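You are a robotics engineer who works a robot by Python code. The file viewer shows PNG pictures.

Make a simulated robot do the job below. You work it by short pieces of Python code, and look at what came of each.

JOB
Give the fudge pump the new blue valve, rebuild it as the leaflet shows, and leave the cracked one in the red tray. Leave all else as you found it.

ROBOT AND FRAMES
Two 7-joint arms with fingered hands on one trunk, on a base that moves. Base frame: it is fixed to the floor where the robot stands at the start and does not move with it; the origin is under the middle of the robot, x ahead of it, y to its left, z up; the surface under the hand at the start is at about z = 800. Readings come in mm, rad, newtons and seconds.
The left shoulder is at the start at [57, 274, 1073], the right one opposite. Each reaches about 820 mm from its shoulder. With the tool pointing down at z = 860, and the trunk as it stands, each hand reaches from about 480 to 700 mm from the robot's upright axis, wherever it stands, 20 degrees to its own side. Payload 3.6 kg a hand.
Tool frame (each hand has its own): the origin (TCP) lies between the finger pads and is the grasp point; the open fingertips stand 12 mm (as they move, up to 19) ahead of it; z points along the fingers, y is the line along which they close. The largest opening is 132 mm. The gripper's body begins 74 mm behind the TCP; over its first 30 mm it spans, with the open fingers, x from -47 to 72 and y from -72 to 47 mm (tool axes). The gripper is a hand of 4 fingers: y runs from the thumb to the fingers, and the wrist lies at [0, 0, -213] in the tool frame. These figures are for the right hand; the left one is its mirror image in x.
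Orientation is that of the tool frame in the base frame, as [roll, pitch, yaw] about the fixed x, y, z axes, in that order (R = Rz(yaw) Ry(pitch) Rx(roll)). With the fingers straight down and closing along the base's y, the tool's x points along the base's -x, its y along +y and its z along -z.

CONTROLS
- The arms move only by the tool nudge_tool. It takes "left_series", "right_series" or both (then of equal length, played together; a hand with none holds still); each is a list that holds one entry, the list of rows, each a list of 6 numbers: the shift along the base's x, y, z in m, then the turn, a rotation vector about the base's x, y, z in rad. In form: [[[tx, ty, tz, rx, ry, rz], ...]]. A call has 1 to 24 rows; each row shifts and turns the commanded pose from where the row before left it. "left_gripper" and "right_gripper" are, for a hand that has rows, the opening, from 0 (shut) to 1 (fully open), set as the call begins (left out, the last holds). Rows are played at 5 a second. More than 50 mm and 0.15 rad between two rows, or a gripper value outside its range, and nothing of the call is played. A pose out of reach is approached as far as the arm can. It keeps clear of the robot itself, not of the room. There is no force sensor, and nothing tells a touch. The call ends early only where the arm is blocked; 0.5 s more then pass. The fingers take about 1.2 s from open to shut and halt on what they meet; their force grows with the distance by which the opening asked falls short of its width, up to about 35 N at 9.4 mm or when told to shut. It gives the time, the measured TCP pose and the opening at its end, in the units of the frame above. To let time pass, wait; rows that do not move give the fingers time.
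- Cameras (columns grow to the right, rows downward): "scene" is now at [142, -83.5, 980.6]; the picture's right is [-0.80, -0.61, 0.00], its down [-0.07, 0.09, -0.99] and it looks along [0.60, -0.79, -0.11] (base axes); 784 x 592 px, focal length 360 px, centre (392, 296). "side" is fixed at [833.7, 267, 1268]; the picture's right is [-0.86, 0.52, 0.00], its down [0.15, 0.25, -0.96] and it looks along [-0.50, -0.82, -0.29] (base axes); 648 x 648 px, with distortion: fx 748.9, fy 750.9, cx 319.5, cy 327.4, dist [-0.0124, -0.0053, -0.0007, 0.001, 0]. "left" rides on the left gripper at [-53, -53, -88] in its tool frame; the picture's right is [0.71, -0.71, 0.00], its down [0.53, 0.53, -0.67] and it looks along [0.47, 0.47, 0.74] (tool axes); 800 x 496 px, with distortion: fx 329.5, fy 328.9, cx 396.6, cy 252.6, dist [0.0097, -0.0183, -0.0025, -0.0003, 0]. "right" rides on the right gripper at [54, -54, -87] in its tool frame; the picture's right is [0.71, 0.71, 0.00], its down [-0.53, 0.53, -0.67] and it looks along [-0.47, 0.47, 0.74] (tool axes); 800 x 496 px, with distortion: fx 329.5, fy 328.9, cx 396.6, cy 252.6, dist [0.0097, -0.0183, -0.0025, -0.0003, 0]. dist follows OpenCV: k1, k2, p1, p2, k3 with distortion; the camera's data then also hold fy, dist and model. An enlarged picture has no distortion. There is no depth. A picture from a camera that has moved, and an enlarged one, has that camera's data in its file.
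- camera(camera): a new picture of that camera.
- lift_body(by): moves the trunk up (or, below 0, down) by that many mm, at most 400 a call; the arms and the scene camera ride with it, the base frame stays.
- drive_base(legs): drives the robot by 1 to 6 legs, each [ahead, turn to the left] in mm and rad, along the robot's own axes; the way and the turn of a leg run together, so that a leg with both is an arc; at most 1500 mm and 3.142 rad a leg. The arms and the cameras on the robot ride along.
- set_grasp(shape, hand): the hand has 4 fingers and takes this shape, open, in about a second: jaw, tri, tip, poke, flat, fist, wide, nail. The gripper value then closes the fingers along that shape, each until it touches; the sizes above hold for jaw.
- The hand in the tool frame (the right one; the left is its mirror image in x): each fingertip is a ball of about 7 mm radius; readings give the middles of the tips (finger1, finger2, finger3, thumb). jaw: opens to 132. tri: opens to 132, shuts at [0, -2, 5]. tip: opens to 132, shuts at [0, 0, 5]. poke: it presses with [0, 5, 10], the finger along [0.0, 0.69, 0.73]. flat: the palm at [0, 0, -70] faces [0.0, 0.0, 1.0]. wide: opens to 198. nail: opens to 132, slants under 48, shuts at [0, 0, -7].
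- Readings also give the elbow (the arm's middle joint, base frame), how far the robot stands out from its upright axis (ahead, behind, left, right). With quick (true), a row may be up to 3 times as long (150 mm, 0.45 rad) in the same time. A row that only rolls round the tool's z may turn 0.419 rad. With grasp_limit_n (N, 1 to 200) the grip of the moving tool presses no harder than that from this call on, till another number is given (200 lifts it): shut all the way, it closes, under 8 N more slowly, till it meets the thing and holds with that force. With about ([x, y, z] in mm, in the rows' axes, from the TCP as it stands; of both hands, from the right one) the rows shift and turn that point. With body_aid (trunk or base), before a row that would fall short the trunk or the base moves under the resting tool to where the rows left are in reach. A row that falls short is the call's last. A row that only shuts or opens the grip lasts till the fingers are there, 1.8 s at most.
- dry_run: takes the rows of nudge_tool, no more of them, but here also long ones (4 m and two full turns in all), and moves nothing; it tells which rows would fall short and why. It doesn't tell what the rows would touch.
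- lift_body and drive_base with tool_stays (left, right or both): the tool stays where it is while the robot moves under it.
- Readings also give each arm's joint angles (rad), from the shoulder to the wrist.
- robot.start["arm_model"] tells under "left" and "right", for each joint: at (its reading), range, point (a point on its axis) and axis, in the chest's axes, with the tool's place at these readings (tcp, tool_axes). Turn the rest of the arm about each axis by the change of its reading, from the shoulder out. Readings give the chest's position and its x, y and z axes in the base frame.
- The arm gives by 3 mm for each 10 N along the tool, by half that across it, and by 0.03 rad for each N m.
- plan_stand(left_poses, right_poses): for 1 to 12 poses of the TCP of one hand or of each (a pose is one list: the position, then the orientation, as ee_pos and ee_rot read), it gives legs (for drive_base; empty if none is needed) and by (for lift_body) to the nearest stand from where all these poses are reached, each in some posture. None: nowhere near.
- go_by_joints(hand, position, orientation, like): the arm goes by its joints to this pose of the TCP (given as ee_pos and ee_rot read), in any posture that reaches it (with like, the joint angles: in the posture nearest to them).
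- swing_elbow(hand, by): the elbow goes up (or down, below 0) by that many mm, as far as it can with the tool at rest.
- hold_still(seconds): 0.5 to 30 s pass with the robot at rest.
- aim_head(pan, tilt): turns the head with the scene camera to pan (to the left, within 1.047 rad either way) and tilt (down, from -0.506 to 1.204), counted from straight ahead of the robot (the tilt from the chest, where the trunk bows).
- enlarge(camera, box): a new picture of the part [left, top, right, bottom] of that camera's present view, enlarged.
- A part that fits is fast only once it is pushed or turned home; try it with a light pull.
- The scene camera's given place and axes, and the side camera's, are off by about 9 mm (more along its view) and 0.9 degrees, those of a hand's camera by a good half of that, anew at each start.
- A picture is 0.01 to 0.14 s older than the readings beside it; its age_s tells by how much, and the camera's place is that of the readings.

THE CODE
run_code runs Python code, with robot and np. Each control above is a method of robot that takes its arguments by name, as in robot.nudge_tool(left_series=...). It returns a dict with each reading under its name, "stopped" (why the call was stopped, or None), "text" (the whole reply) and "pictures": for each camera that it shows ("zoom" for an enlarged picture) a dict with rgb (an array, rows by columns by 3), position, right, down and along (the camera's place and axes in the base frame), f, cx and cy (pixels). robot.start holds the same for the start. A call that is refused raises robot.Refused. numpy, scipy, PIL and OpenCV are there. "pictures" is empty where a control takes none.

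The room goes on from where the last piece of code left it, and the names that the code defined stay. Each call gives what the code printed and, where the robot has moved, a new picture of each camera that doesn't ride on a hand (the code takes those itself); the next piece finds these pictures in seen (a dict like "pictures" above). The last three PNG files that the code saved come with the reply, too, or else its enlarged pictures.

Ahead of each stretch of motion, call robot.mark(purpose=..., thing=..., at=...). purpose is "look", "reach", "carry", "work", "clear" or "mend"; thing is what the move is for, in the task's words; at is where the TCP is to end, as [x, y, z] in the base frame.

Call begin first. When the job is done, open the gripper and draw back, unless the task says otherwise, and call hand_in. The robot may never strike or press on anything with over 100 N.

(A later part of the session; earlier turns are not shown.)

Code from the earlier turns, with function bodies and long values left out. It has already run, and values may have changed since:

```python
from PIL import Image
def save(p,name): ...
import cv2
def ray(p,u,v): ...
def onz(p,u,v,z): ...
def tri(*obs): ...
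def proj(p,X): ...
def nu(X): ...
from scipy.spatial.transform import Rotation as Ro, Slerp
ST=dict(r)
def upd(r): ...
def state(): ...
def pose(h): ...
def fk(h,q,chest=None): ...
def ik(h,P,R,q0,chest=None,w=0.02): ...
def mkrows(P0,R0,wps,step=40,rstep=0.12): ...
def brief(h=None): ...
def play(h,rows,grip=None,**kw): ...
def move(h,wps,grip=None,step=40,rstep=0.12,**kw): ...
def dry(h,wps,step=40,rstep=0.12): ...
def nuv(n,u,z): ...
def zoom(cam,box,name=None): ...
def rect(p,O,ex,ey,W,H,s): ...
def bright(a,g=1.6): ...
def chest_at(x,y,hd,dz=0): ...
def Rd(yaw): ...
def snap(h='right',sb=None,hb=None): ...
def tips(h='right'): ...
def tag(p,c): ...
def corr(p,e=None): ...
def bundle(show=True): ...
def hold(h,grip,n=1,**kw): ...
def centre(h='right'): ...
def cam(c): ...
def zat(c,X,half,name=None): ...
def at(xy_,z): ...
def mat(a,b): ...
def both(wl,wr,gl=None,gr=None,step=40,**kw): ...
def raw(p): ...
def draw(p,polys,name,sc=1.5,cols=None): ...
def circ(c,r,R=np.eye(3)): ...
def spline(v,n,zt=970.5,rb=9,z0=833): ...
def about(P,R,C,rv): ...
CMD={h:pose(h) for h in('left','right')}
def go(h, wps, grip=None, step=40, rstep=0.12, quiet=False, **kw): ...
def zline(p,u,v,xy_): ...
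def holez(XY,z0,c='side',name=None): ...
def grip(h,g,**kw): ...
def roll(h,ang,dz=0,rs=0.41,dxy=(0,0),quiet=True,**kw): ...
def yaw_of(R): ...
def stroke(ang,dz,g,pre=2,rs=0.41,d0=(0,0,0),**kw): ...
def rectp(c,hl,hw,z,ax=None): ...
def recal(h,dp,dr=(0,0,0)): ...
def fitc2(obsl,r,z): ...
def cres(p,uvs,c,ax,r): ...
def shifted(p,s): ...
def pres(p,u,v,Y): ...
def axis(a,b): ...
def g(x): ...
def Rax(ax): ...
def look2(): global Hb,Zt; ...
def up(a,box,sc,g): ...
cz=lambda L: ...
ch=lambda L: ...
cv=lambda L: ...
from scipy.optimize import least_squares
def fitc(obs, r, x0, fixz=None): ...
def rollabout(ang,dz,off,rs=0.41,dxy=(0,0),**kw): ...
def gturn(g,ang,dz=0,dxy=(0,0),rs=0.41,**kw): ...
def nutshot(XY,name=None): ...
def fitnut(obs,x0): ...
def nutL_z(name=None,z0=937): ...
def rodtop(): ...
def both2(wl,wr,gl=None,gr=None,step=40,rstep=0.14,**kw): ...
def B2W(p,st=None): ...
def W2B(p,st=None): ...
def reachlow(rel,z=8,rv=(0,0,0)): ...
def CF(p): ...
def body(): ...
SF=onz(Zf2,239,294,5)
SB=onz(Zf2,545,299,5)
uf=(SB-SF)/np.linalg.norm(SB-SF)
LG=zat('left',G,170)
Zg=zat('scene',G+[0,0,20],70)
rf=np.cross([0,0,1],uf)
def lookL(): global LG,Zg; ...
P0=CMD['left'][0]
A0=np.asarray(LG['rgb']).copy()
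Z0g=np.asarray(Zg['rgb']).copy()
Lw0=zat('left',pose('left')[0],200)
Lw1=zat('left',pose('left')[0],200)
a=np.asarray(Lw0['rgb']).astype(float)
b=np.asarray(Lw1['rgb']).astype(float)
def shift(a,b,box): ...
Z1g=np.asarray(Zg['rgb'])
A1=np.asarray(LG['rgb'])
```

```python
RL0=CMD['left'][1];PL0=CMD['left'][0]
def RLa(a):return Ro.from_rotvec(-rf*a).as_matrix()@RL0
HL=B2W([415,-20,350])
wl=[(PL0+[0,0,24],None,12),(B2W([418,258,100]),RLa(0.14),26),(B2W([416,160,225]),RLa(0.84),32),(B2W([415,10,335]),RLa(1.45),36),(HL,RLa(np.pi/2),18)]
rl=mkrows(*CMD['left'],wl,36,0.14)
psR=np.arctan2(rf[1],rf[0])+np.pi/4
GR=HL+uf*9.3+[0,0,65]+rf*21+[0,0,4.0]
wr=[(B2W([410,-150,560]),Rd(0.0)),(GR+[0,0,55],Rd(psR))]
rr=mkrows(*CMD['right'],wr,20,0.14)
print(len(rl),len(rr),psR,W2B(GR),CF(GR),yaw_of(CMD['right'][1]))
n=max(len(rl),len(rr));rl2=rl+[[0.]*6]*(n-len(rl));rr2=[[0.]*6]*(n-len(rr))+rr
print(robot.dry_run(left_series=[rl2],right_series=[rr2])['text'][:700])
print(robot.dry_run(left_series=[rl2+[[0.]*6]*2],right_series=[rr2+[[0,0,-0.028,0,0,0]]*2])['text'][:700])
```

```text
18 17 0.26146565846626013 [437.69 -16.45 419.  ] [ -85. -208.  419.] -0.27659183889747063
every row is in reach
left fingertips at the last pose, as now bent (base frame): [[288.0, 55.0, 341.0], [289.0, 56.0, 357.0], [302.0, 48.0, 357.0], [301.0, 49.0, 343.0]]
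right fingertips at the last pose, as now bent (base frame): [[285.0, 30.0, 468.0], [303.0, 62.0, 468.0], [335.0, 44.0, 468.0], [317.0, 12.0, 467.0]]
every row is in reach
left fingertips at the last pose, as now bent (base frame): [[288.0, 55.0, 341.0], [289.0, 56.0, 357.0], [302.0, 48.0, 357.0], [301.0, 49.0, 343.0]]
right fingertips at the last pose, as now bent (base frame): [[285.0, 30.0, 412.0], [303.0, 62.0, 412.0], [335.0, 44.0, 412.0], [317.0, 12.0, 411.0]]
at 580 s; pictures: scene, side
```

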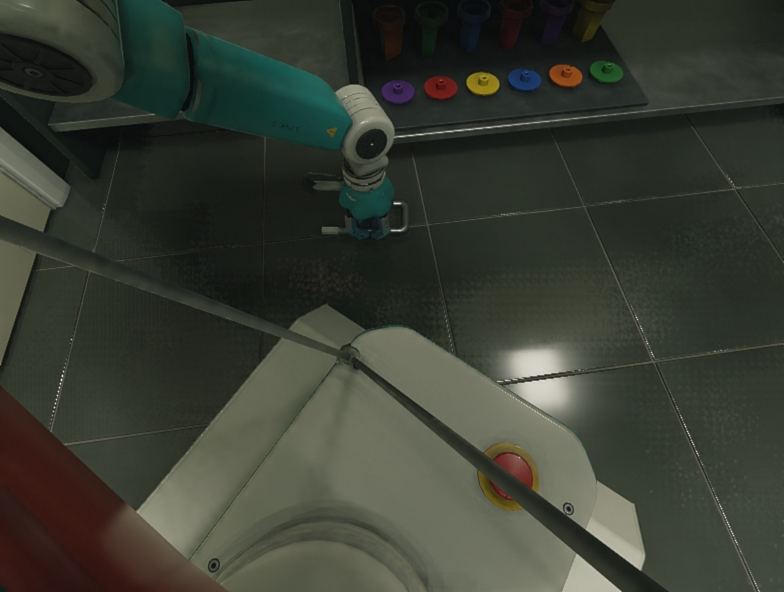

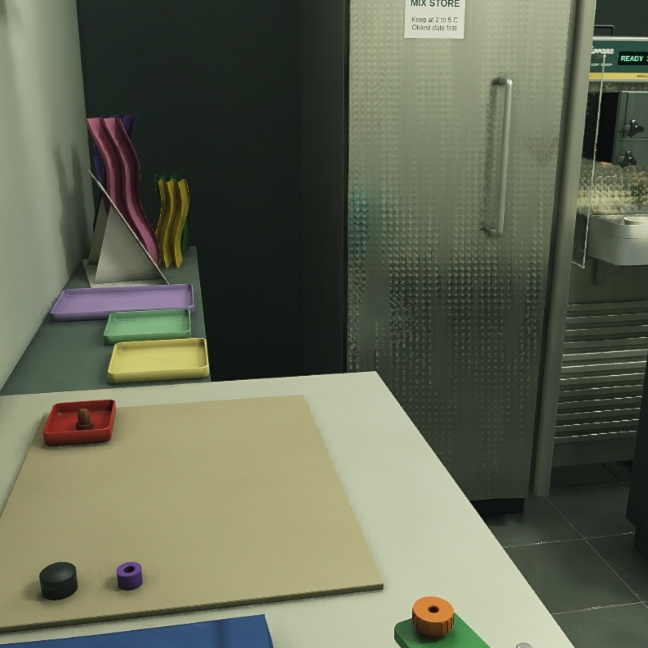

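```python
robot.mark(purpose="mend",thing="spout",at=[float(x) for x in HL])
upd(robot.aim_head(pan=0.0,tilt=0.15))
r=upd(robot.nudge_tool(left_series=[rl2],right_series=[rr2],right_gripper=0.3))
print(r['stopped'],ST['time'],ST['left_fingertips'],ST['left_opening'])
CMD['left']=(HL.copy(),RLa(np.pi/2));CMD['right']=(GR+[0,0,55],Rd(psR))
for h in ('left','right'):print(h,pose(h)[0],(pose(h)[0]-CMD[h][0]).round(1),(Ro.from_matrix(pose(h)[1]@CMD[h][1].T).as_rotvec()*1000).round(0))
B0=HL+uf*9.3+[0,0,65]
pl=[[B0-[0,0,148],B0,B0+rf*61,B0+rf*61-[0,0,22]],[GR-[0,0,4]]]
Zh=zat('scene',B0-[0,0,30],170);Rh=zat('right',B0+rf*20,120)
Zh2=dict(Zh);Zh2['rgb']=bright(np.asarray(Zh['rgb']),1.7);draw(Zh2,pl,'z0.png',1.5)
Rh2=dict(Rh);Rh2['rgb']=bright(np.asarray(Rh['rgb']),1.7);draw(Rh2,pl,'z1.png',1.5)
```

```text
None 586.0 [[-11.1, 0.7, 5.7], [0.0, 11.3, 3.8], [10.6, -0.4, 3.1], [0.1, -10.3, 4.2]] 11.3
left [298.3  55.  349.3] [ 2.  -1.1 -0.7] [ 4.  0. -0.]
right [309.6  39.6 473. ] [-0.3  2.1 -1. ] [-3.  0.  3.]
at 586 s; pictures: scene, side, z0.png, z1.png
```

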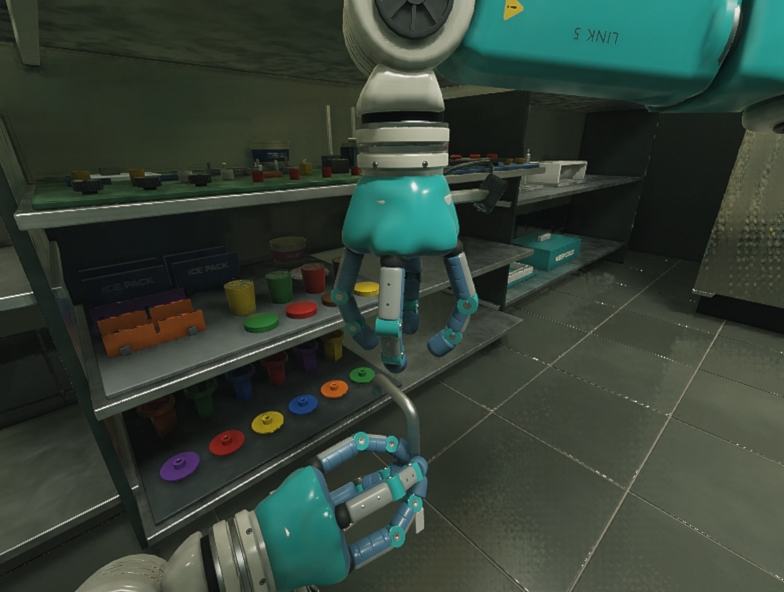

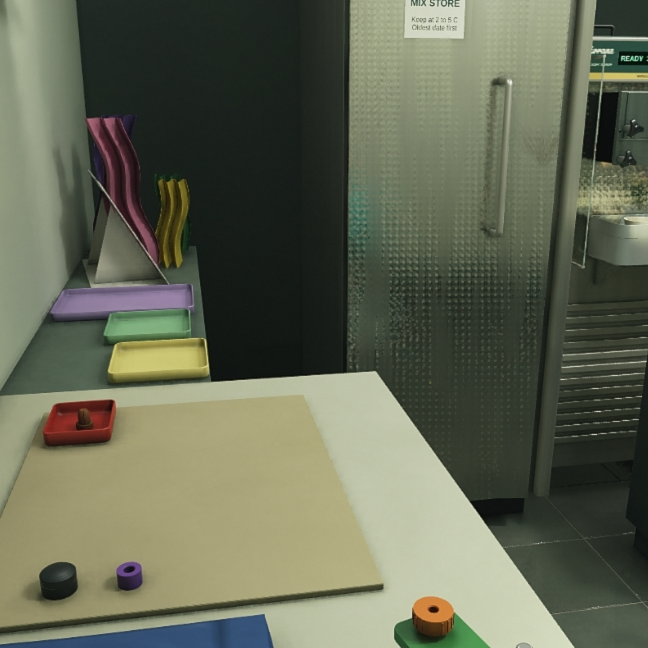

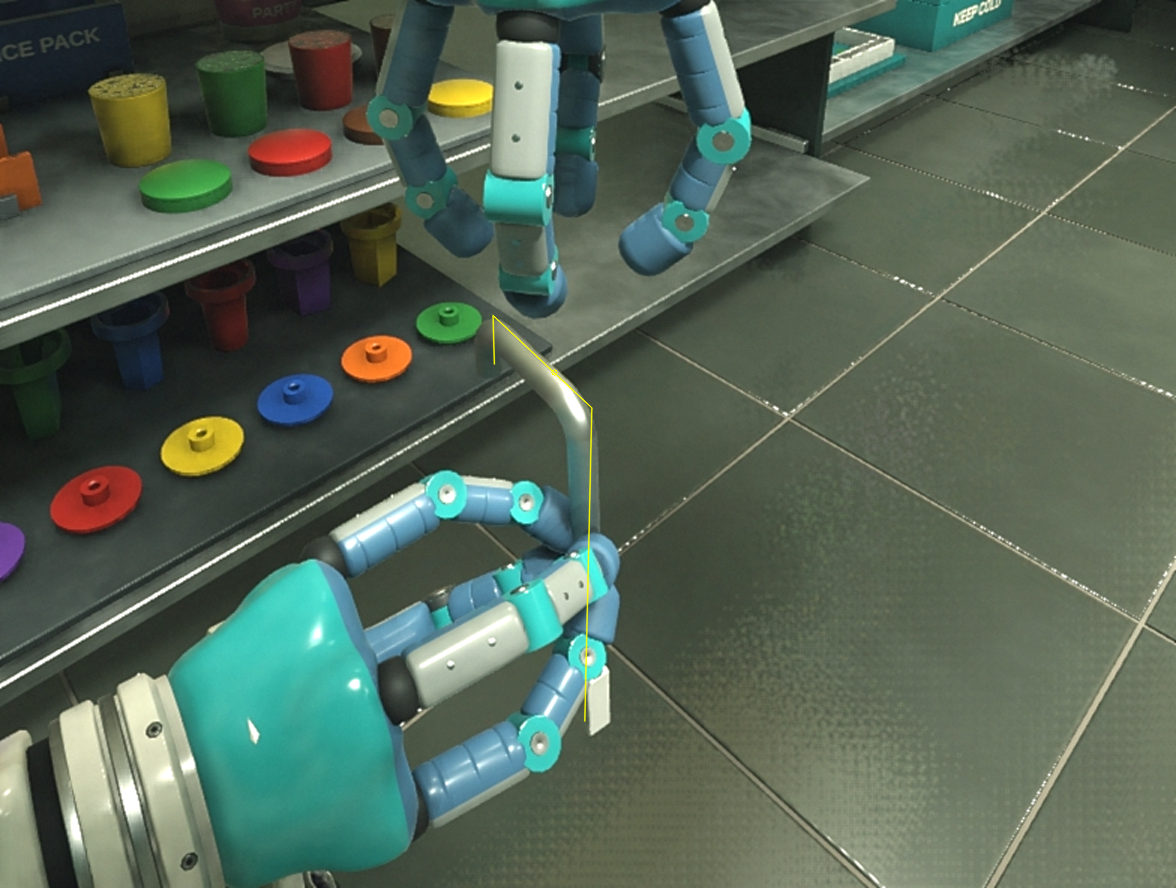

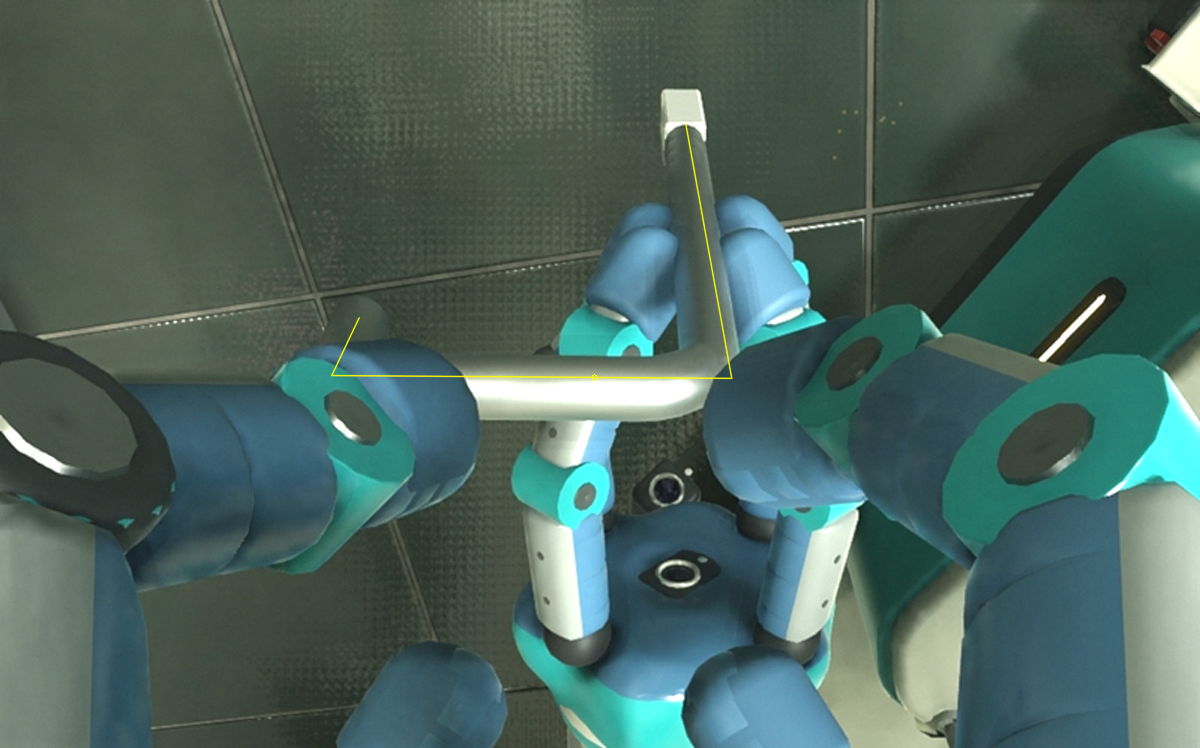

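```python
def fitspout(obs,B,Rm,pts=()):
    # Rm columns: r (run), nf, u (up); obs: (pic,'leg'/'run',[(u,v)..]); pts: (pic, local xyz, (u,v))
    def res(x):
        Bc=B+x[:3];Q=Ro.from_rotvec(x[3:]/100).as_matrix()@Rm;out=[]
        for p,k,ps in obs:
            d=-Q[:,2] if k=='leg' else Q[:,0]
            a=proj(p,Bc);b=proj(p,Bc+d*60);t=(b-a)/np.linalg.norm(b-a)
            for q in ps:w=np.array(q)-a;out.append(t[0]*w[1]-t[1]*w[0])
        for p,l,q in pts: out+=list(proj(p,Bc+Q@np.array(l,float))-np.array(q))
        return out
    s=least_squares(res,np.zeros(6)+0.01,jac='3-point',diff_step=None)
    return B+s.x[:3],Ro.from_rotvec(s.x[3:]/100).as_matrix()@Rm,s.x.round(2),np.round(s.fun,1)
g=lambda *a:[((u+.5)/1.5-.5,(v+.5)/1.5-.5) for u,v in a]
Rm0=np.c_[rf,-uf,[0,0,1.]]
print(np.linalg.det(Rm0))
Lh=zat('left',B0-[0,0,40],245);Lh2=dict(Lh);Lh2['rgb']=bright(np.asarray(Lh['rgb']),1.7)
Bf,Rf_,x,f=fitspout([(Zh,'leg',g((579,440),(585,515),(597,690),(599,720))),(Zh,'run',g((512,345),(535,366),(555,384))),(Rh,'run',g((500,388),(560,388),(620,388))),(Rh,'leg',g((705,320),(697,240),(687,160)))],B0,Rm0)
print(Bf,x,f);print(Rf_.round(3))
pl=[[Bf-Rf_[:,2]*150,Bf,Bf+Rf_[:,0]*61,Bf+Rf_[:,0]*61-Rf_[:,2]*22]]
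draw(Zh2,pl,'z0.png',1.5);draw(Rh2,pl,'z1.png',1.5);draw(Lh2,pl,'z2.png',1.3)
```

```text
1.0
[295.37  49.03 413.73] [ 3.69  1.02 -1.27 -5.79  4.11 -0.65] [ 1.5  0.6 -0.1 -0.2 -0.3  0.2  0.8 -0.5  0.1  0.8  0.3  0.6 -0.4]
[[ 0.86  0.5   0.04]
 [-0.51  0.86  0.06]
 [-0.01 -0.07  1.  ]]
at 586 s; pictures: z0.png, z1.png, z2.png
```

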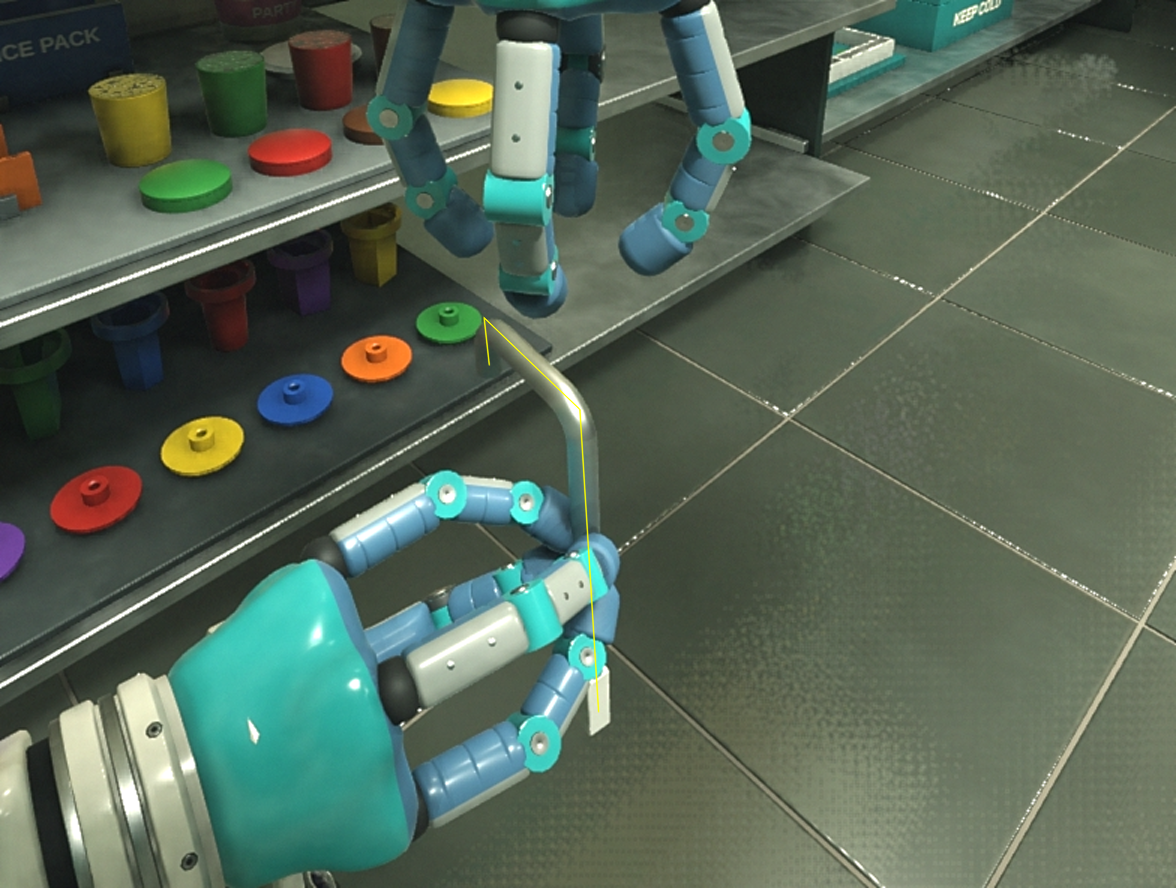

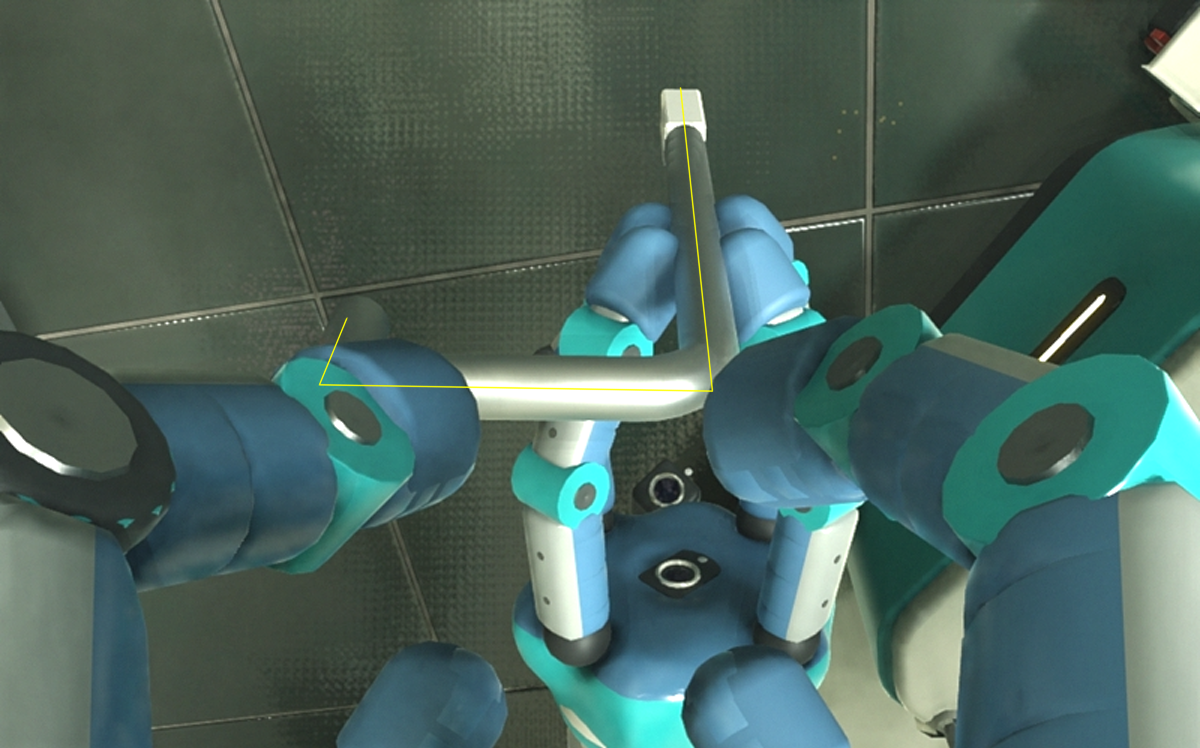

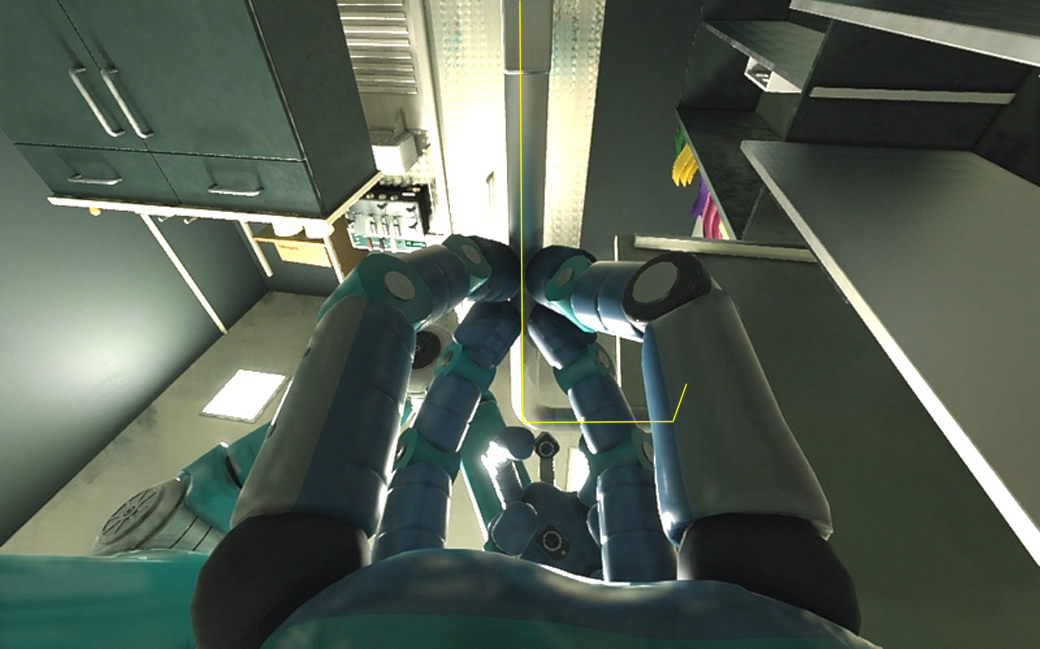

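```python
Q=Rf_@Rm0.T
GT=Bf+Rf_[:,0]*21+Rf_[:,2]*4.0
e=pose('right')[0]-CMD['right'][0]
RG=Q@Rd(psR)
robot.mark(purpose="mend",thing="spout",at=[float(x) for x in GT])
go('right',[(GT-e+Rf_[:,2]*30,RG,30),(GT-e,None,15)])
print(GT,ST['left_fingertips'])
Zh=zat('scene',Bf+Rf_[:,0]*15-[0,0,10],75);Rh=zat('right',GT,110)
Zh2=dict(Zh);Zh2['rgb']=bright(np.asarray(Zh['rgb']),1.7);Rh2=dict(Rh);Rh2['rgb']=bright(np.asarray(Rh['rgb']),1.7)
P,R=pose('right');ax=P+R@np.array([0,0,4.5])
pl=[[Bf-Rf_[:,2]*150,Bf,Bf+Rf_[:,0]*61,Bf+Rf_[:,0]*61-Rf_[:,2]*22],[ax-Rf_[:,0]*12,ax+Rf_[:,0]*12]]
draw(Zh2,pl,'z0.png',1.3,cols=[(255,255,0),(255,0,0)]);draw(Rh2,pl,'z1.png',1.3,cols=[(255,255,0),(255,0,0)])
```

```text
right at [313.3  35.8 416.2] err [-0.6 -0.7 -2.4] roterr(mrad) [5. 2. 2.] open 39.1 j7 1.927 t 587.1
[313.64  38.63 417.59] [[-11.1, 0.7, 5.7], [0.0, 11.3, 3.8], [10.6, -0.4, 3.1], [0.1, -10.3, 4.2]]
at 587 s; pictures: scene, side, z0.png, z1.png
```

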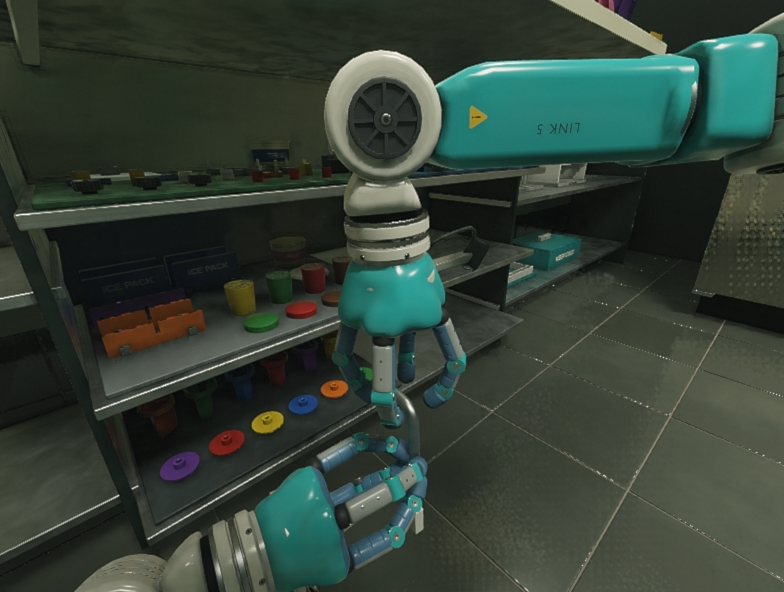

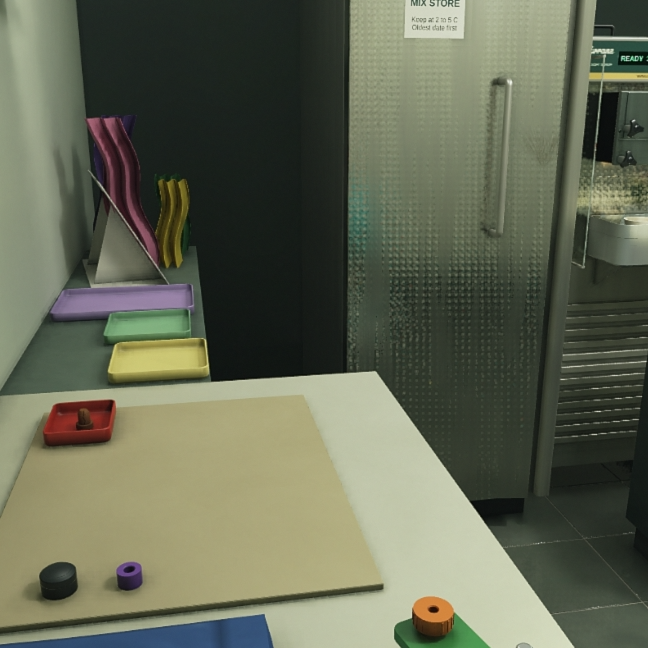

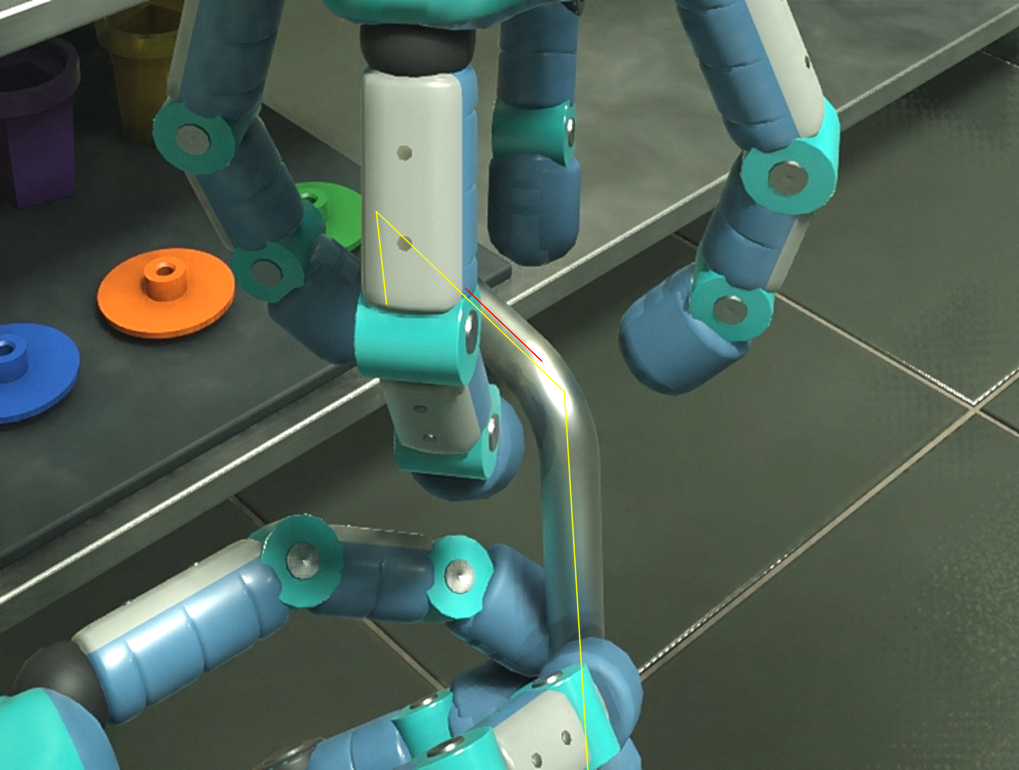

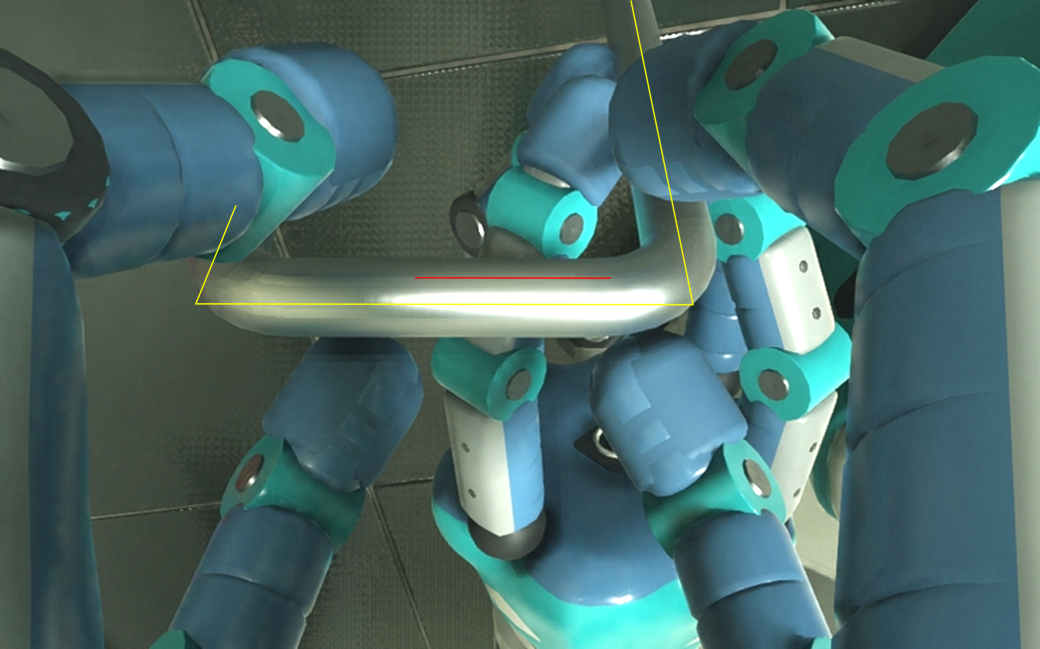

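```python
P0=CMD['right'][0]
go('right',[(P0+Rf_[:,1]*1.3+Rf_[:,2]*0.7,None)])
hold('right',0.0,grasp_limit_n=20)
print(ST['left_fingertips'])
def lookR(sc=1.2):
    global Zh,Rh
    P,R=pose('right');Zh=zat('scene',P+R@np.array([0,0,30.]),110);Rh=zat('right',P+R@np.array([0,0,15.]),130)
    ax=P+R@np.array([0,0,4.5]);d=R@np.array([-1,-1,0])/2**.5
    for p,n in ((Zh,'z0.png'),(Rh,'z1.png')):
        q=dict(p);q['rgb']=bright(np.asarray(p['rgb']),1.6);draw(q,[[ax-d*35,ax+d*35]],n,sc)
lookR()
```

```text
right at [314.8  36.8 419.1] err [ 0.2 -0.9 -0.1] roterr(mrad) [5. 2. 2.] open 39.1 j7 1.93 t 587.8
right pos [315.3, 38.0, 419.9] rot [-3.102, -0.054, -2.885] open 12.5 q [1.768, 0.489, -1.333, 1.822, -1.85, 1.611, 1.93]
 tips [[9.5, 0.0, 4.9], [-0.9, 12.2, 4.8], [-11.6, 0.0, 3.7], [0.4, -10.0, 3.3]] centre [316.   39.3 419.8]
[[-11.1, 0.7, 5.7], [0.0, 11.3, 3.8], [10.6, -0.4, 3.1], [0.1, -10.3, 4.2]]
at 590 s; pictures: scene, side, z0.png, z1.png
```

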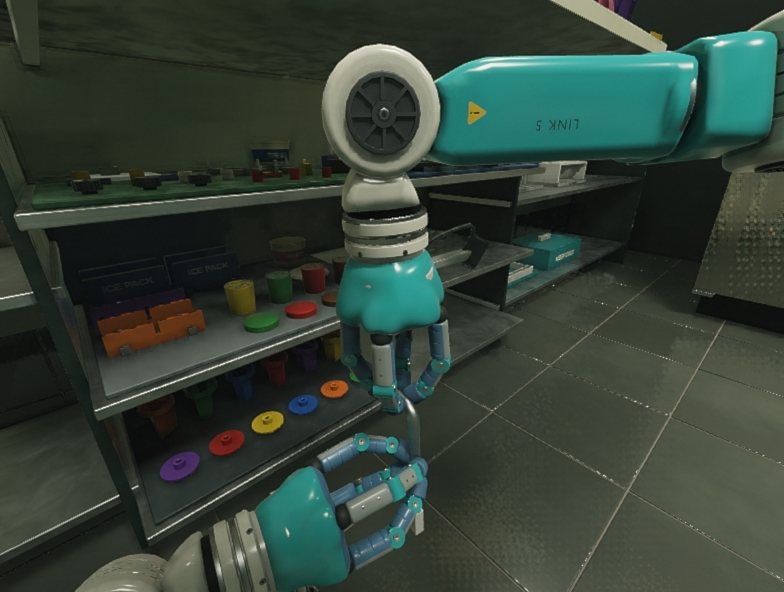

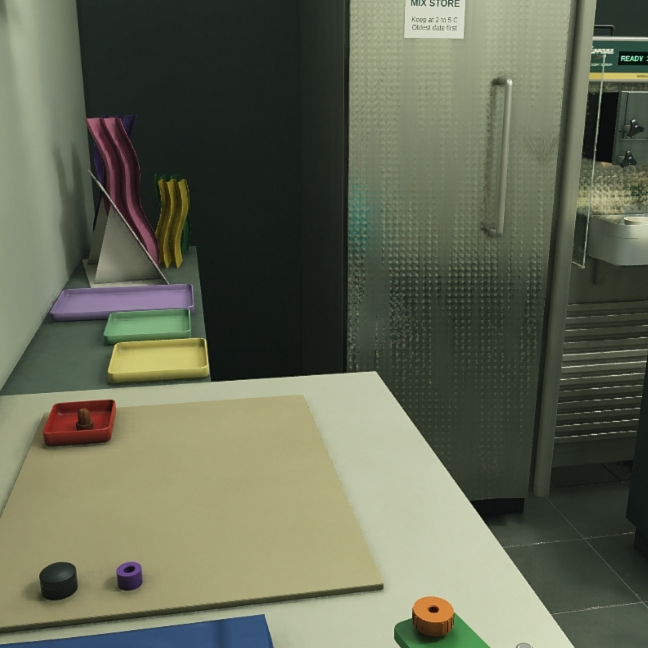

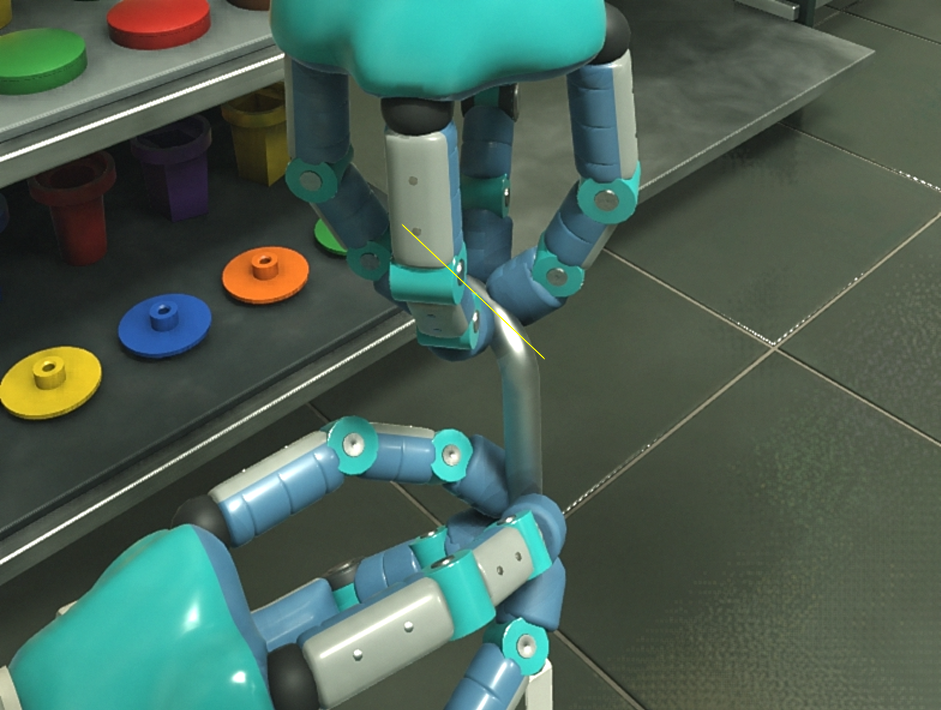

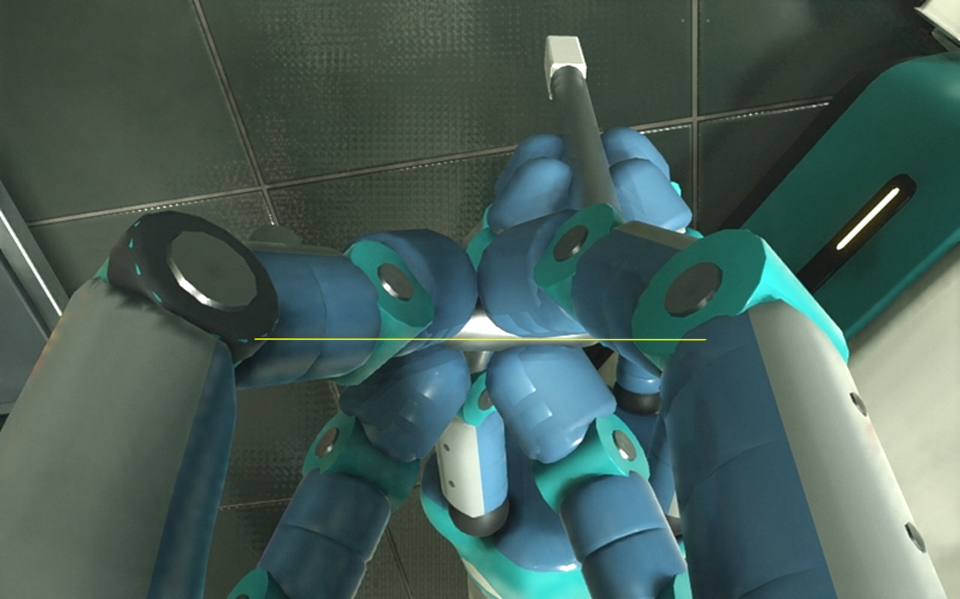

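```python
P0=CMD['right'][0]
go('right',[(P0-Rf_[:,2]*0.1,None),(P0-Rf_[:,2]*0.2,None),(P0-Rf_[:,2]*0.3,None),(P0-Rf_[:,2]*3.8-Rf_[:,1]*0.6,None)],grip=0.19)
hold('right',0.0,grasp_limit_n=20)
print(ST['left_fingertips'])
lookR()
```

```text
right at [314.3  38.4 416.1] err [0.2 1.4 0.7] roterr(mrad) [4. 1. 1.] open 25.1 j7 1.929 t 591.8
right pos [314.2, 38.4, 415.9] rot [-3.1, -0.055, -2.887] open 11.7 q [1.761, 0.49, -1.34, 1.82, -1.857, 1.606, 1.929]
 tips [[10.7, -0.1, 5.5], [-0.5, 15.3, 4.7], [-13.8, 0.0, 4.9], [0.2, -11.7, 4.9]] centre [315.2  40.5 415.7]
[[-11.1, 0.7, 5.7], [0.0, 11.3, 3.8], [10.6, -0.4, 3.1], [0.1, -10.3, 4.2]]
at 593 s; pictures: scene, side, z0.png, z1.png
```

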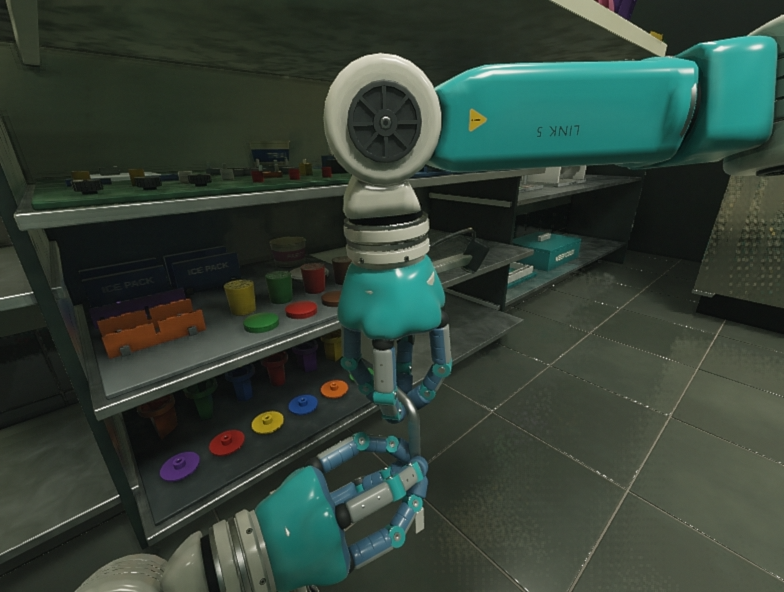

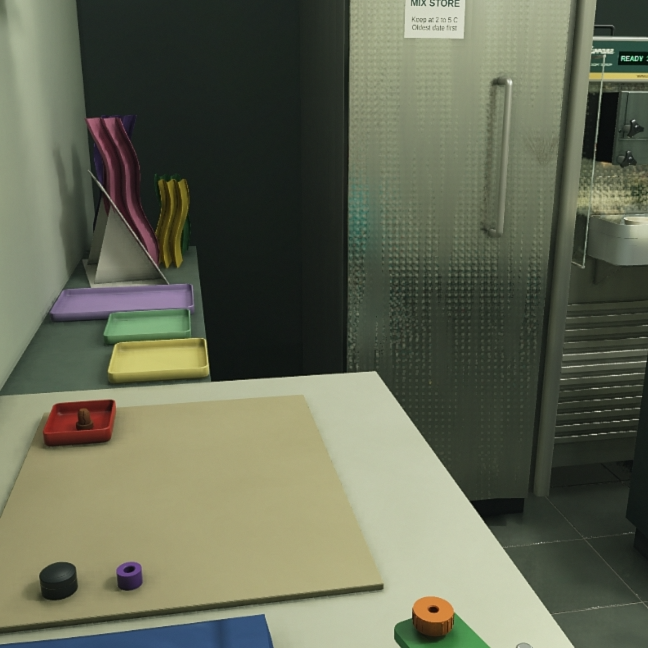

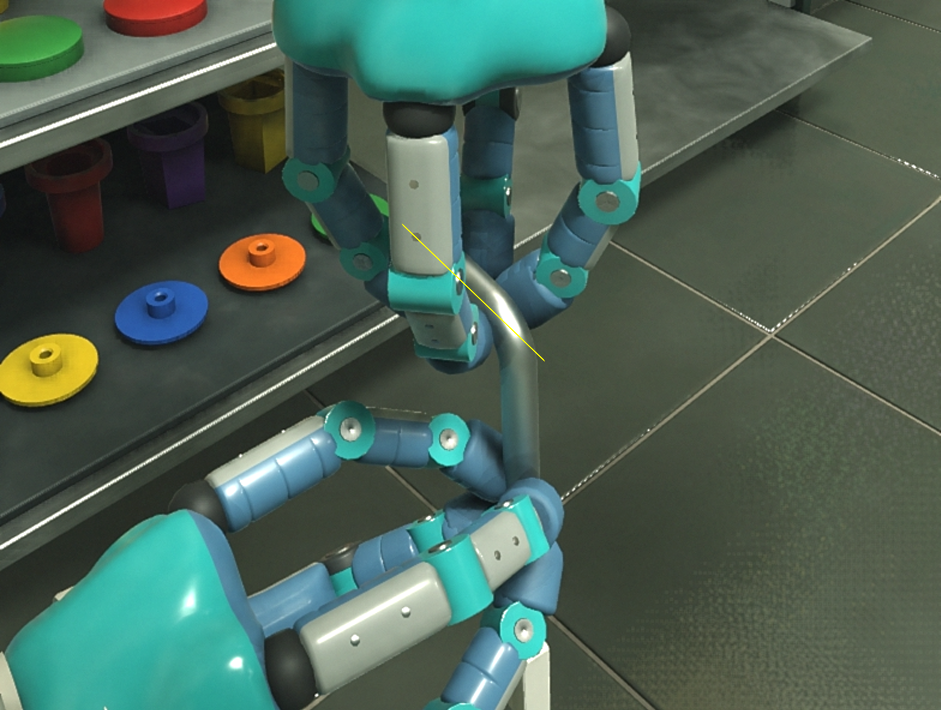

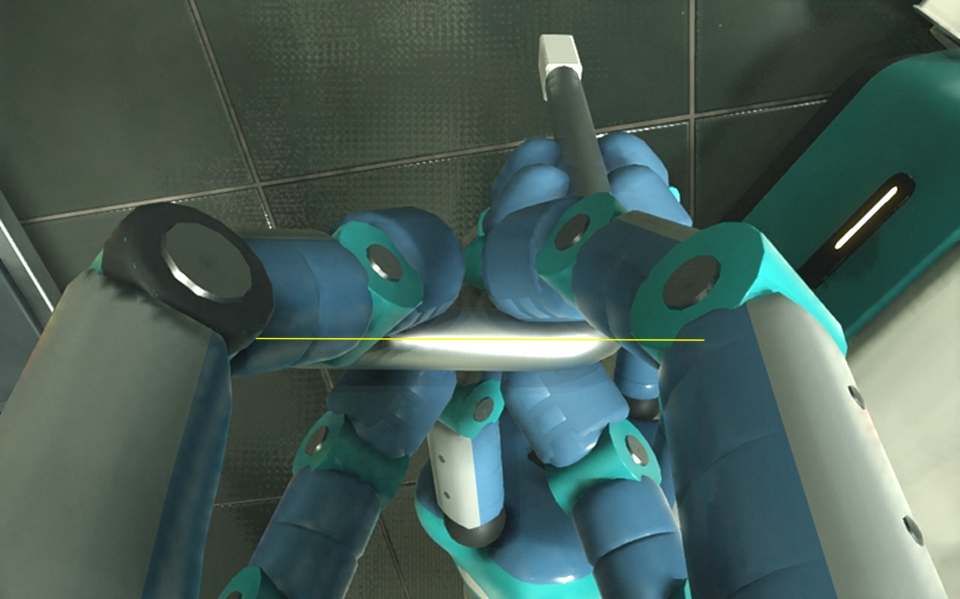

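```python
robot.mark(purpose="mend",thing="spout",at=[float(x) for x in CMD['left'][0]-uf*45])
P0=CMD['left'][0]
go('left',[(P0-uf*0.1,None),(P0-uf*0.2,None),(P0-uf*0.4,None),(P0-uf*45,None,15)],grip=0.26)
print(ST['right_fingertips'],ST['right_opening'])
lookR();RH0=cam('right')
```

```text
left at [320.8  95.2 350.1] err [2.  0.2 0.1] roterr(mrad) [ 6. -2.  2.] open 33.7 j7 1.688 t 595.6
[[5.4, 0.2, 6.6], [-0.6, 5.7, 6.0], [-5.2, 0.7, 4.9], [-0.1, -5.4, 5.6]] 0.1
at 596 s; pictures: scene, side, z0.png, z1.png
```

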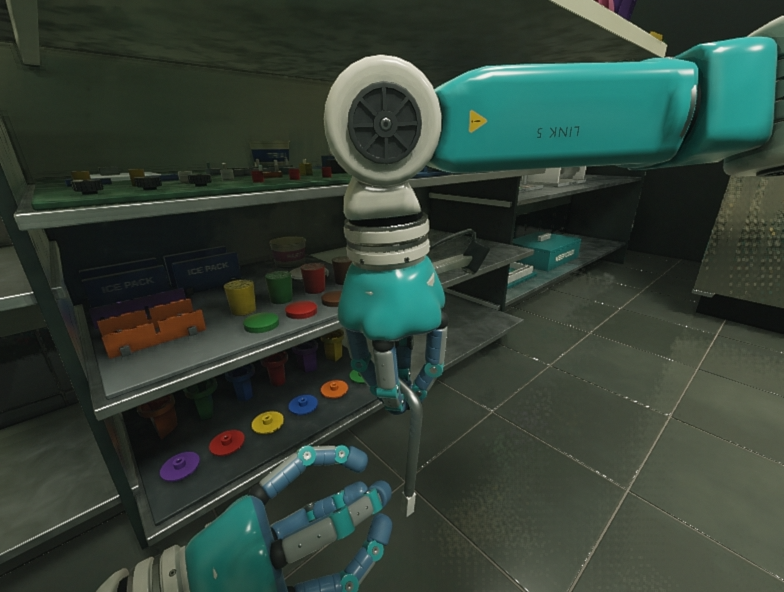

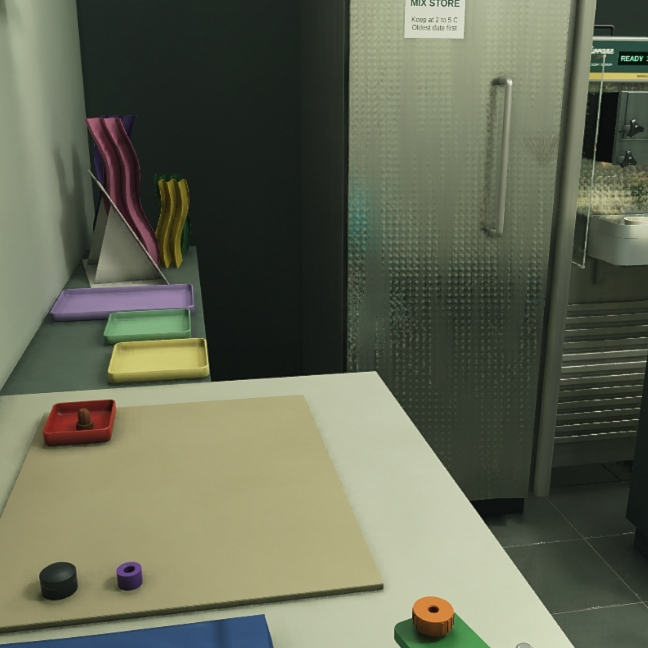

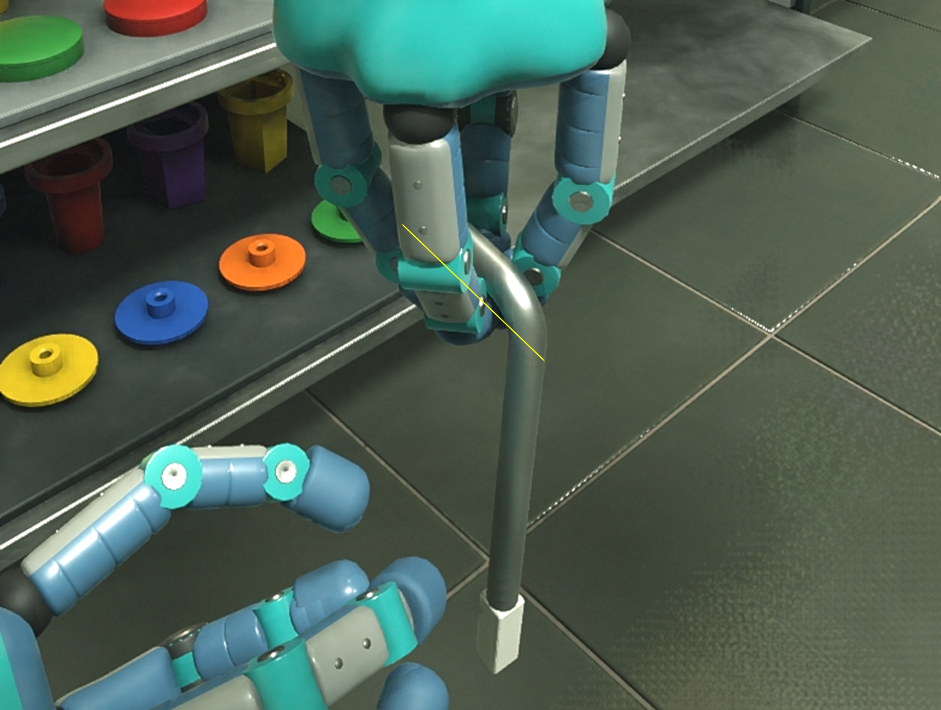

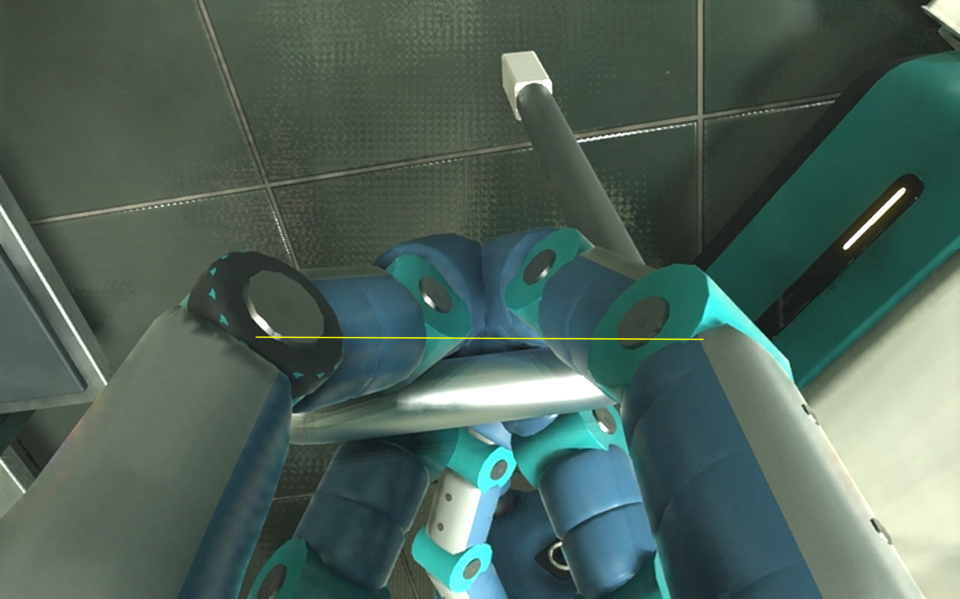

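```python
g2=lambda *a:[((u+.5)/1.2-.5,(v+.5)/1.2-.5) for u,v in a]
Lh=zat('left',Bf-[0,0,60],245);Lh2=dict(Lh);Lh2['rgb']=bright(np.asarray(Lh['rgb']),1.7)
obs=[(Zh,'leg',g2((526,370),(517,470),(508,570),(500,650))),(Zh,'run',g2((478,246),(500,268))),(Rh,'run',g2((400,404),(480,389),(550,379))),(Rh,'leg',g2((605,230),(570,165),(540,108)))]
Bf2,Rf2,x,f=fitspout(obs,Bf,Rf_)
print(Bf2,x,f);print(Rf2.round(3))
pl=[[Bf2-Rf2[:,2]*155,Bf2,Bf2+Rf2[:,0]*61,Bf2+Rf2[:,0]*61-Rf2[:,2]*22]]
for p,n in ((Zh,'z0.png'),(Rh,'z1.png'),(Lh,'z2.png')):
    q=dict(p);q['rgb']=bright(np.asarray(p['rgb']),1.6);draw(q,pl,n,1.2)
```

```text
[289.27  47.77 422.26] [ -6.1   -1.26   8.52  -2.06 -13.07   9.77] [ 2.9  1.3 -0.2 -0.8  1.  -0.2 -1.4  1.1  0.7  2.1  0.3 -0.8]
[[ 0.9   0.42 -0.1 ]
 [-0.42  0.91  0.08]
 [ 0.12 -0.03  0.99]]
at 596 s; pictures: z0.png, z1.png, z2.png
```

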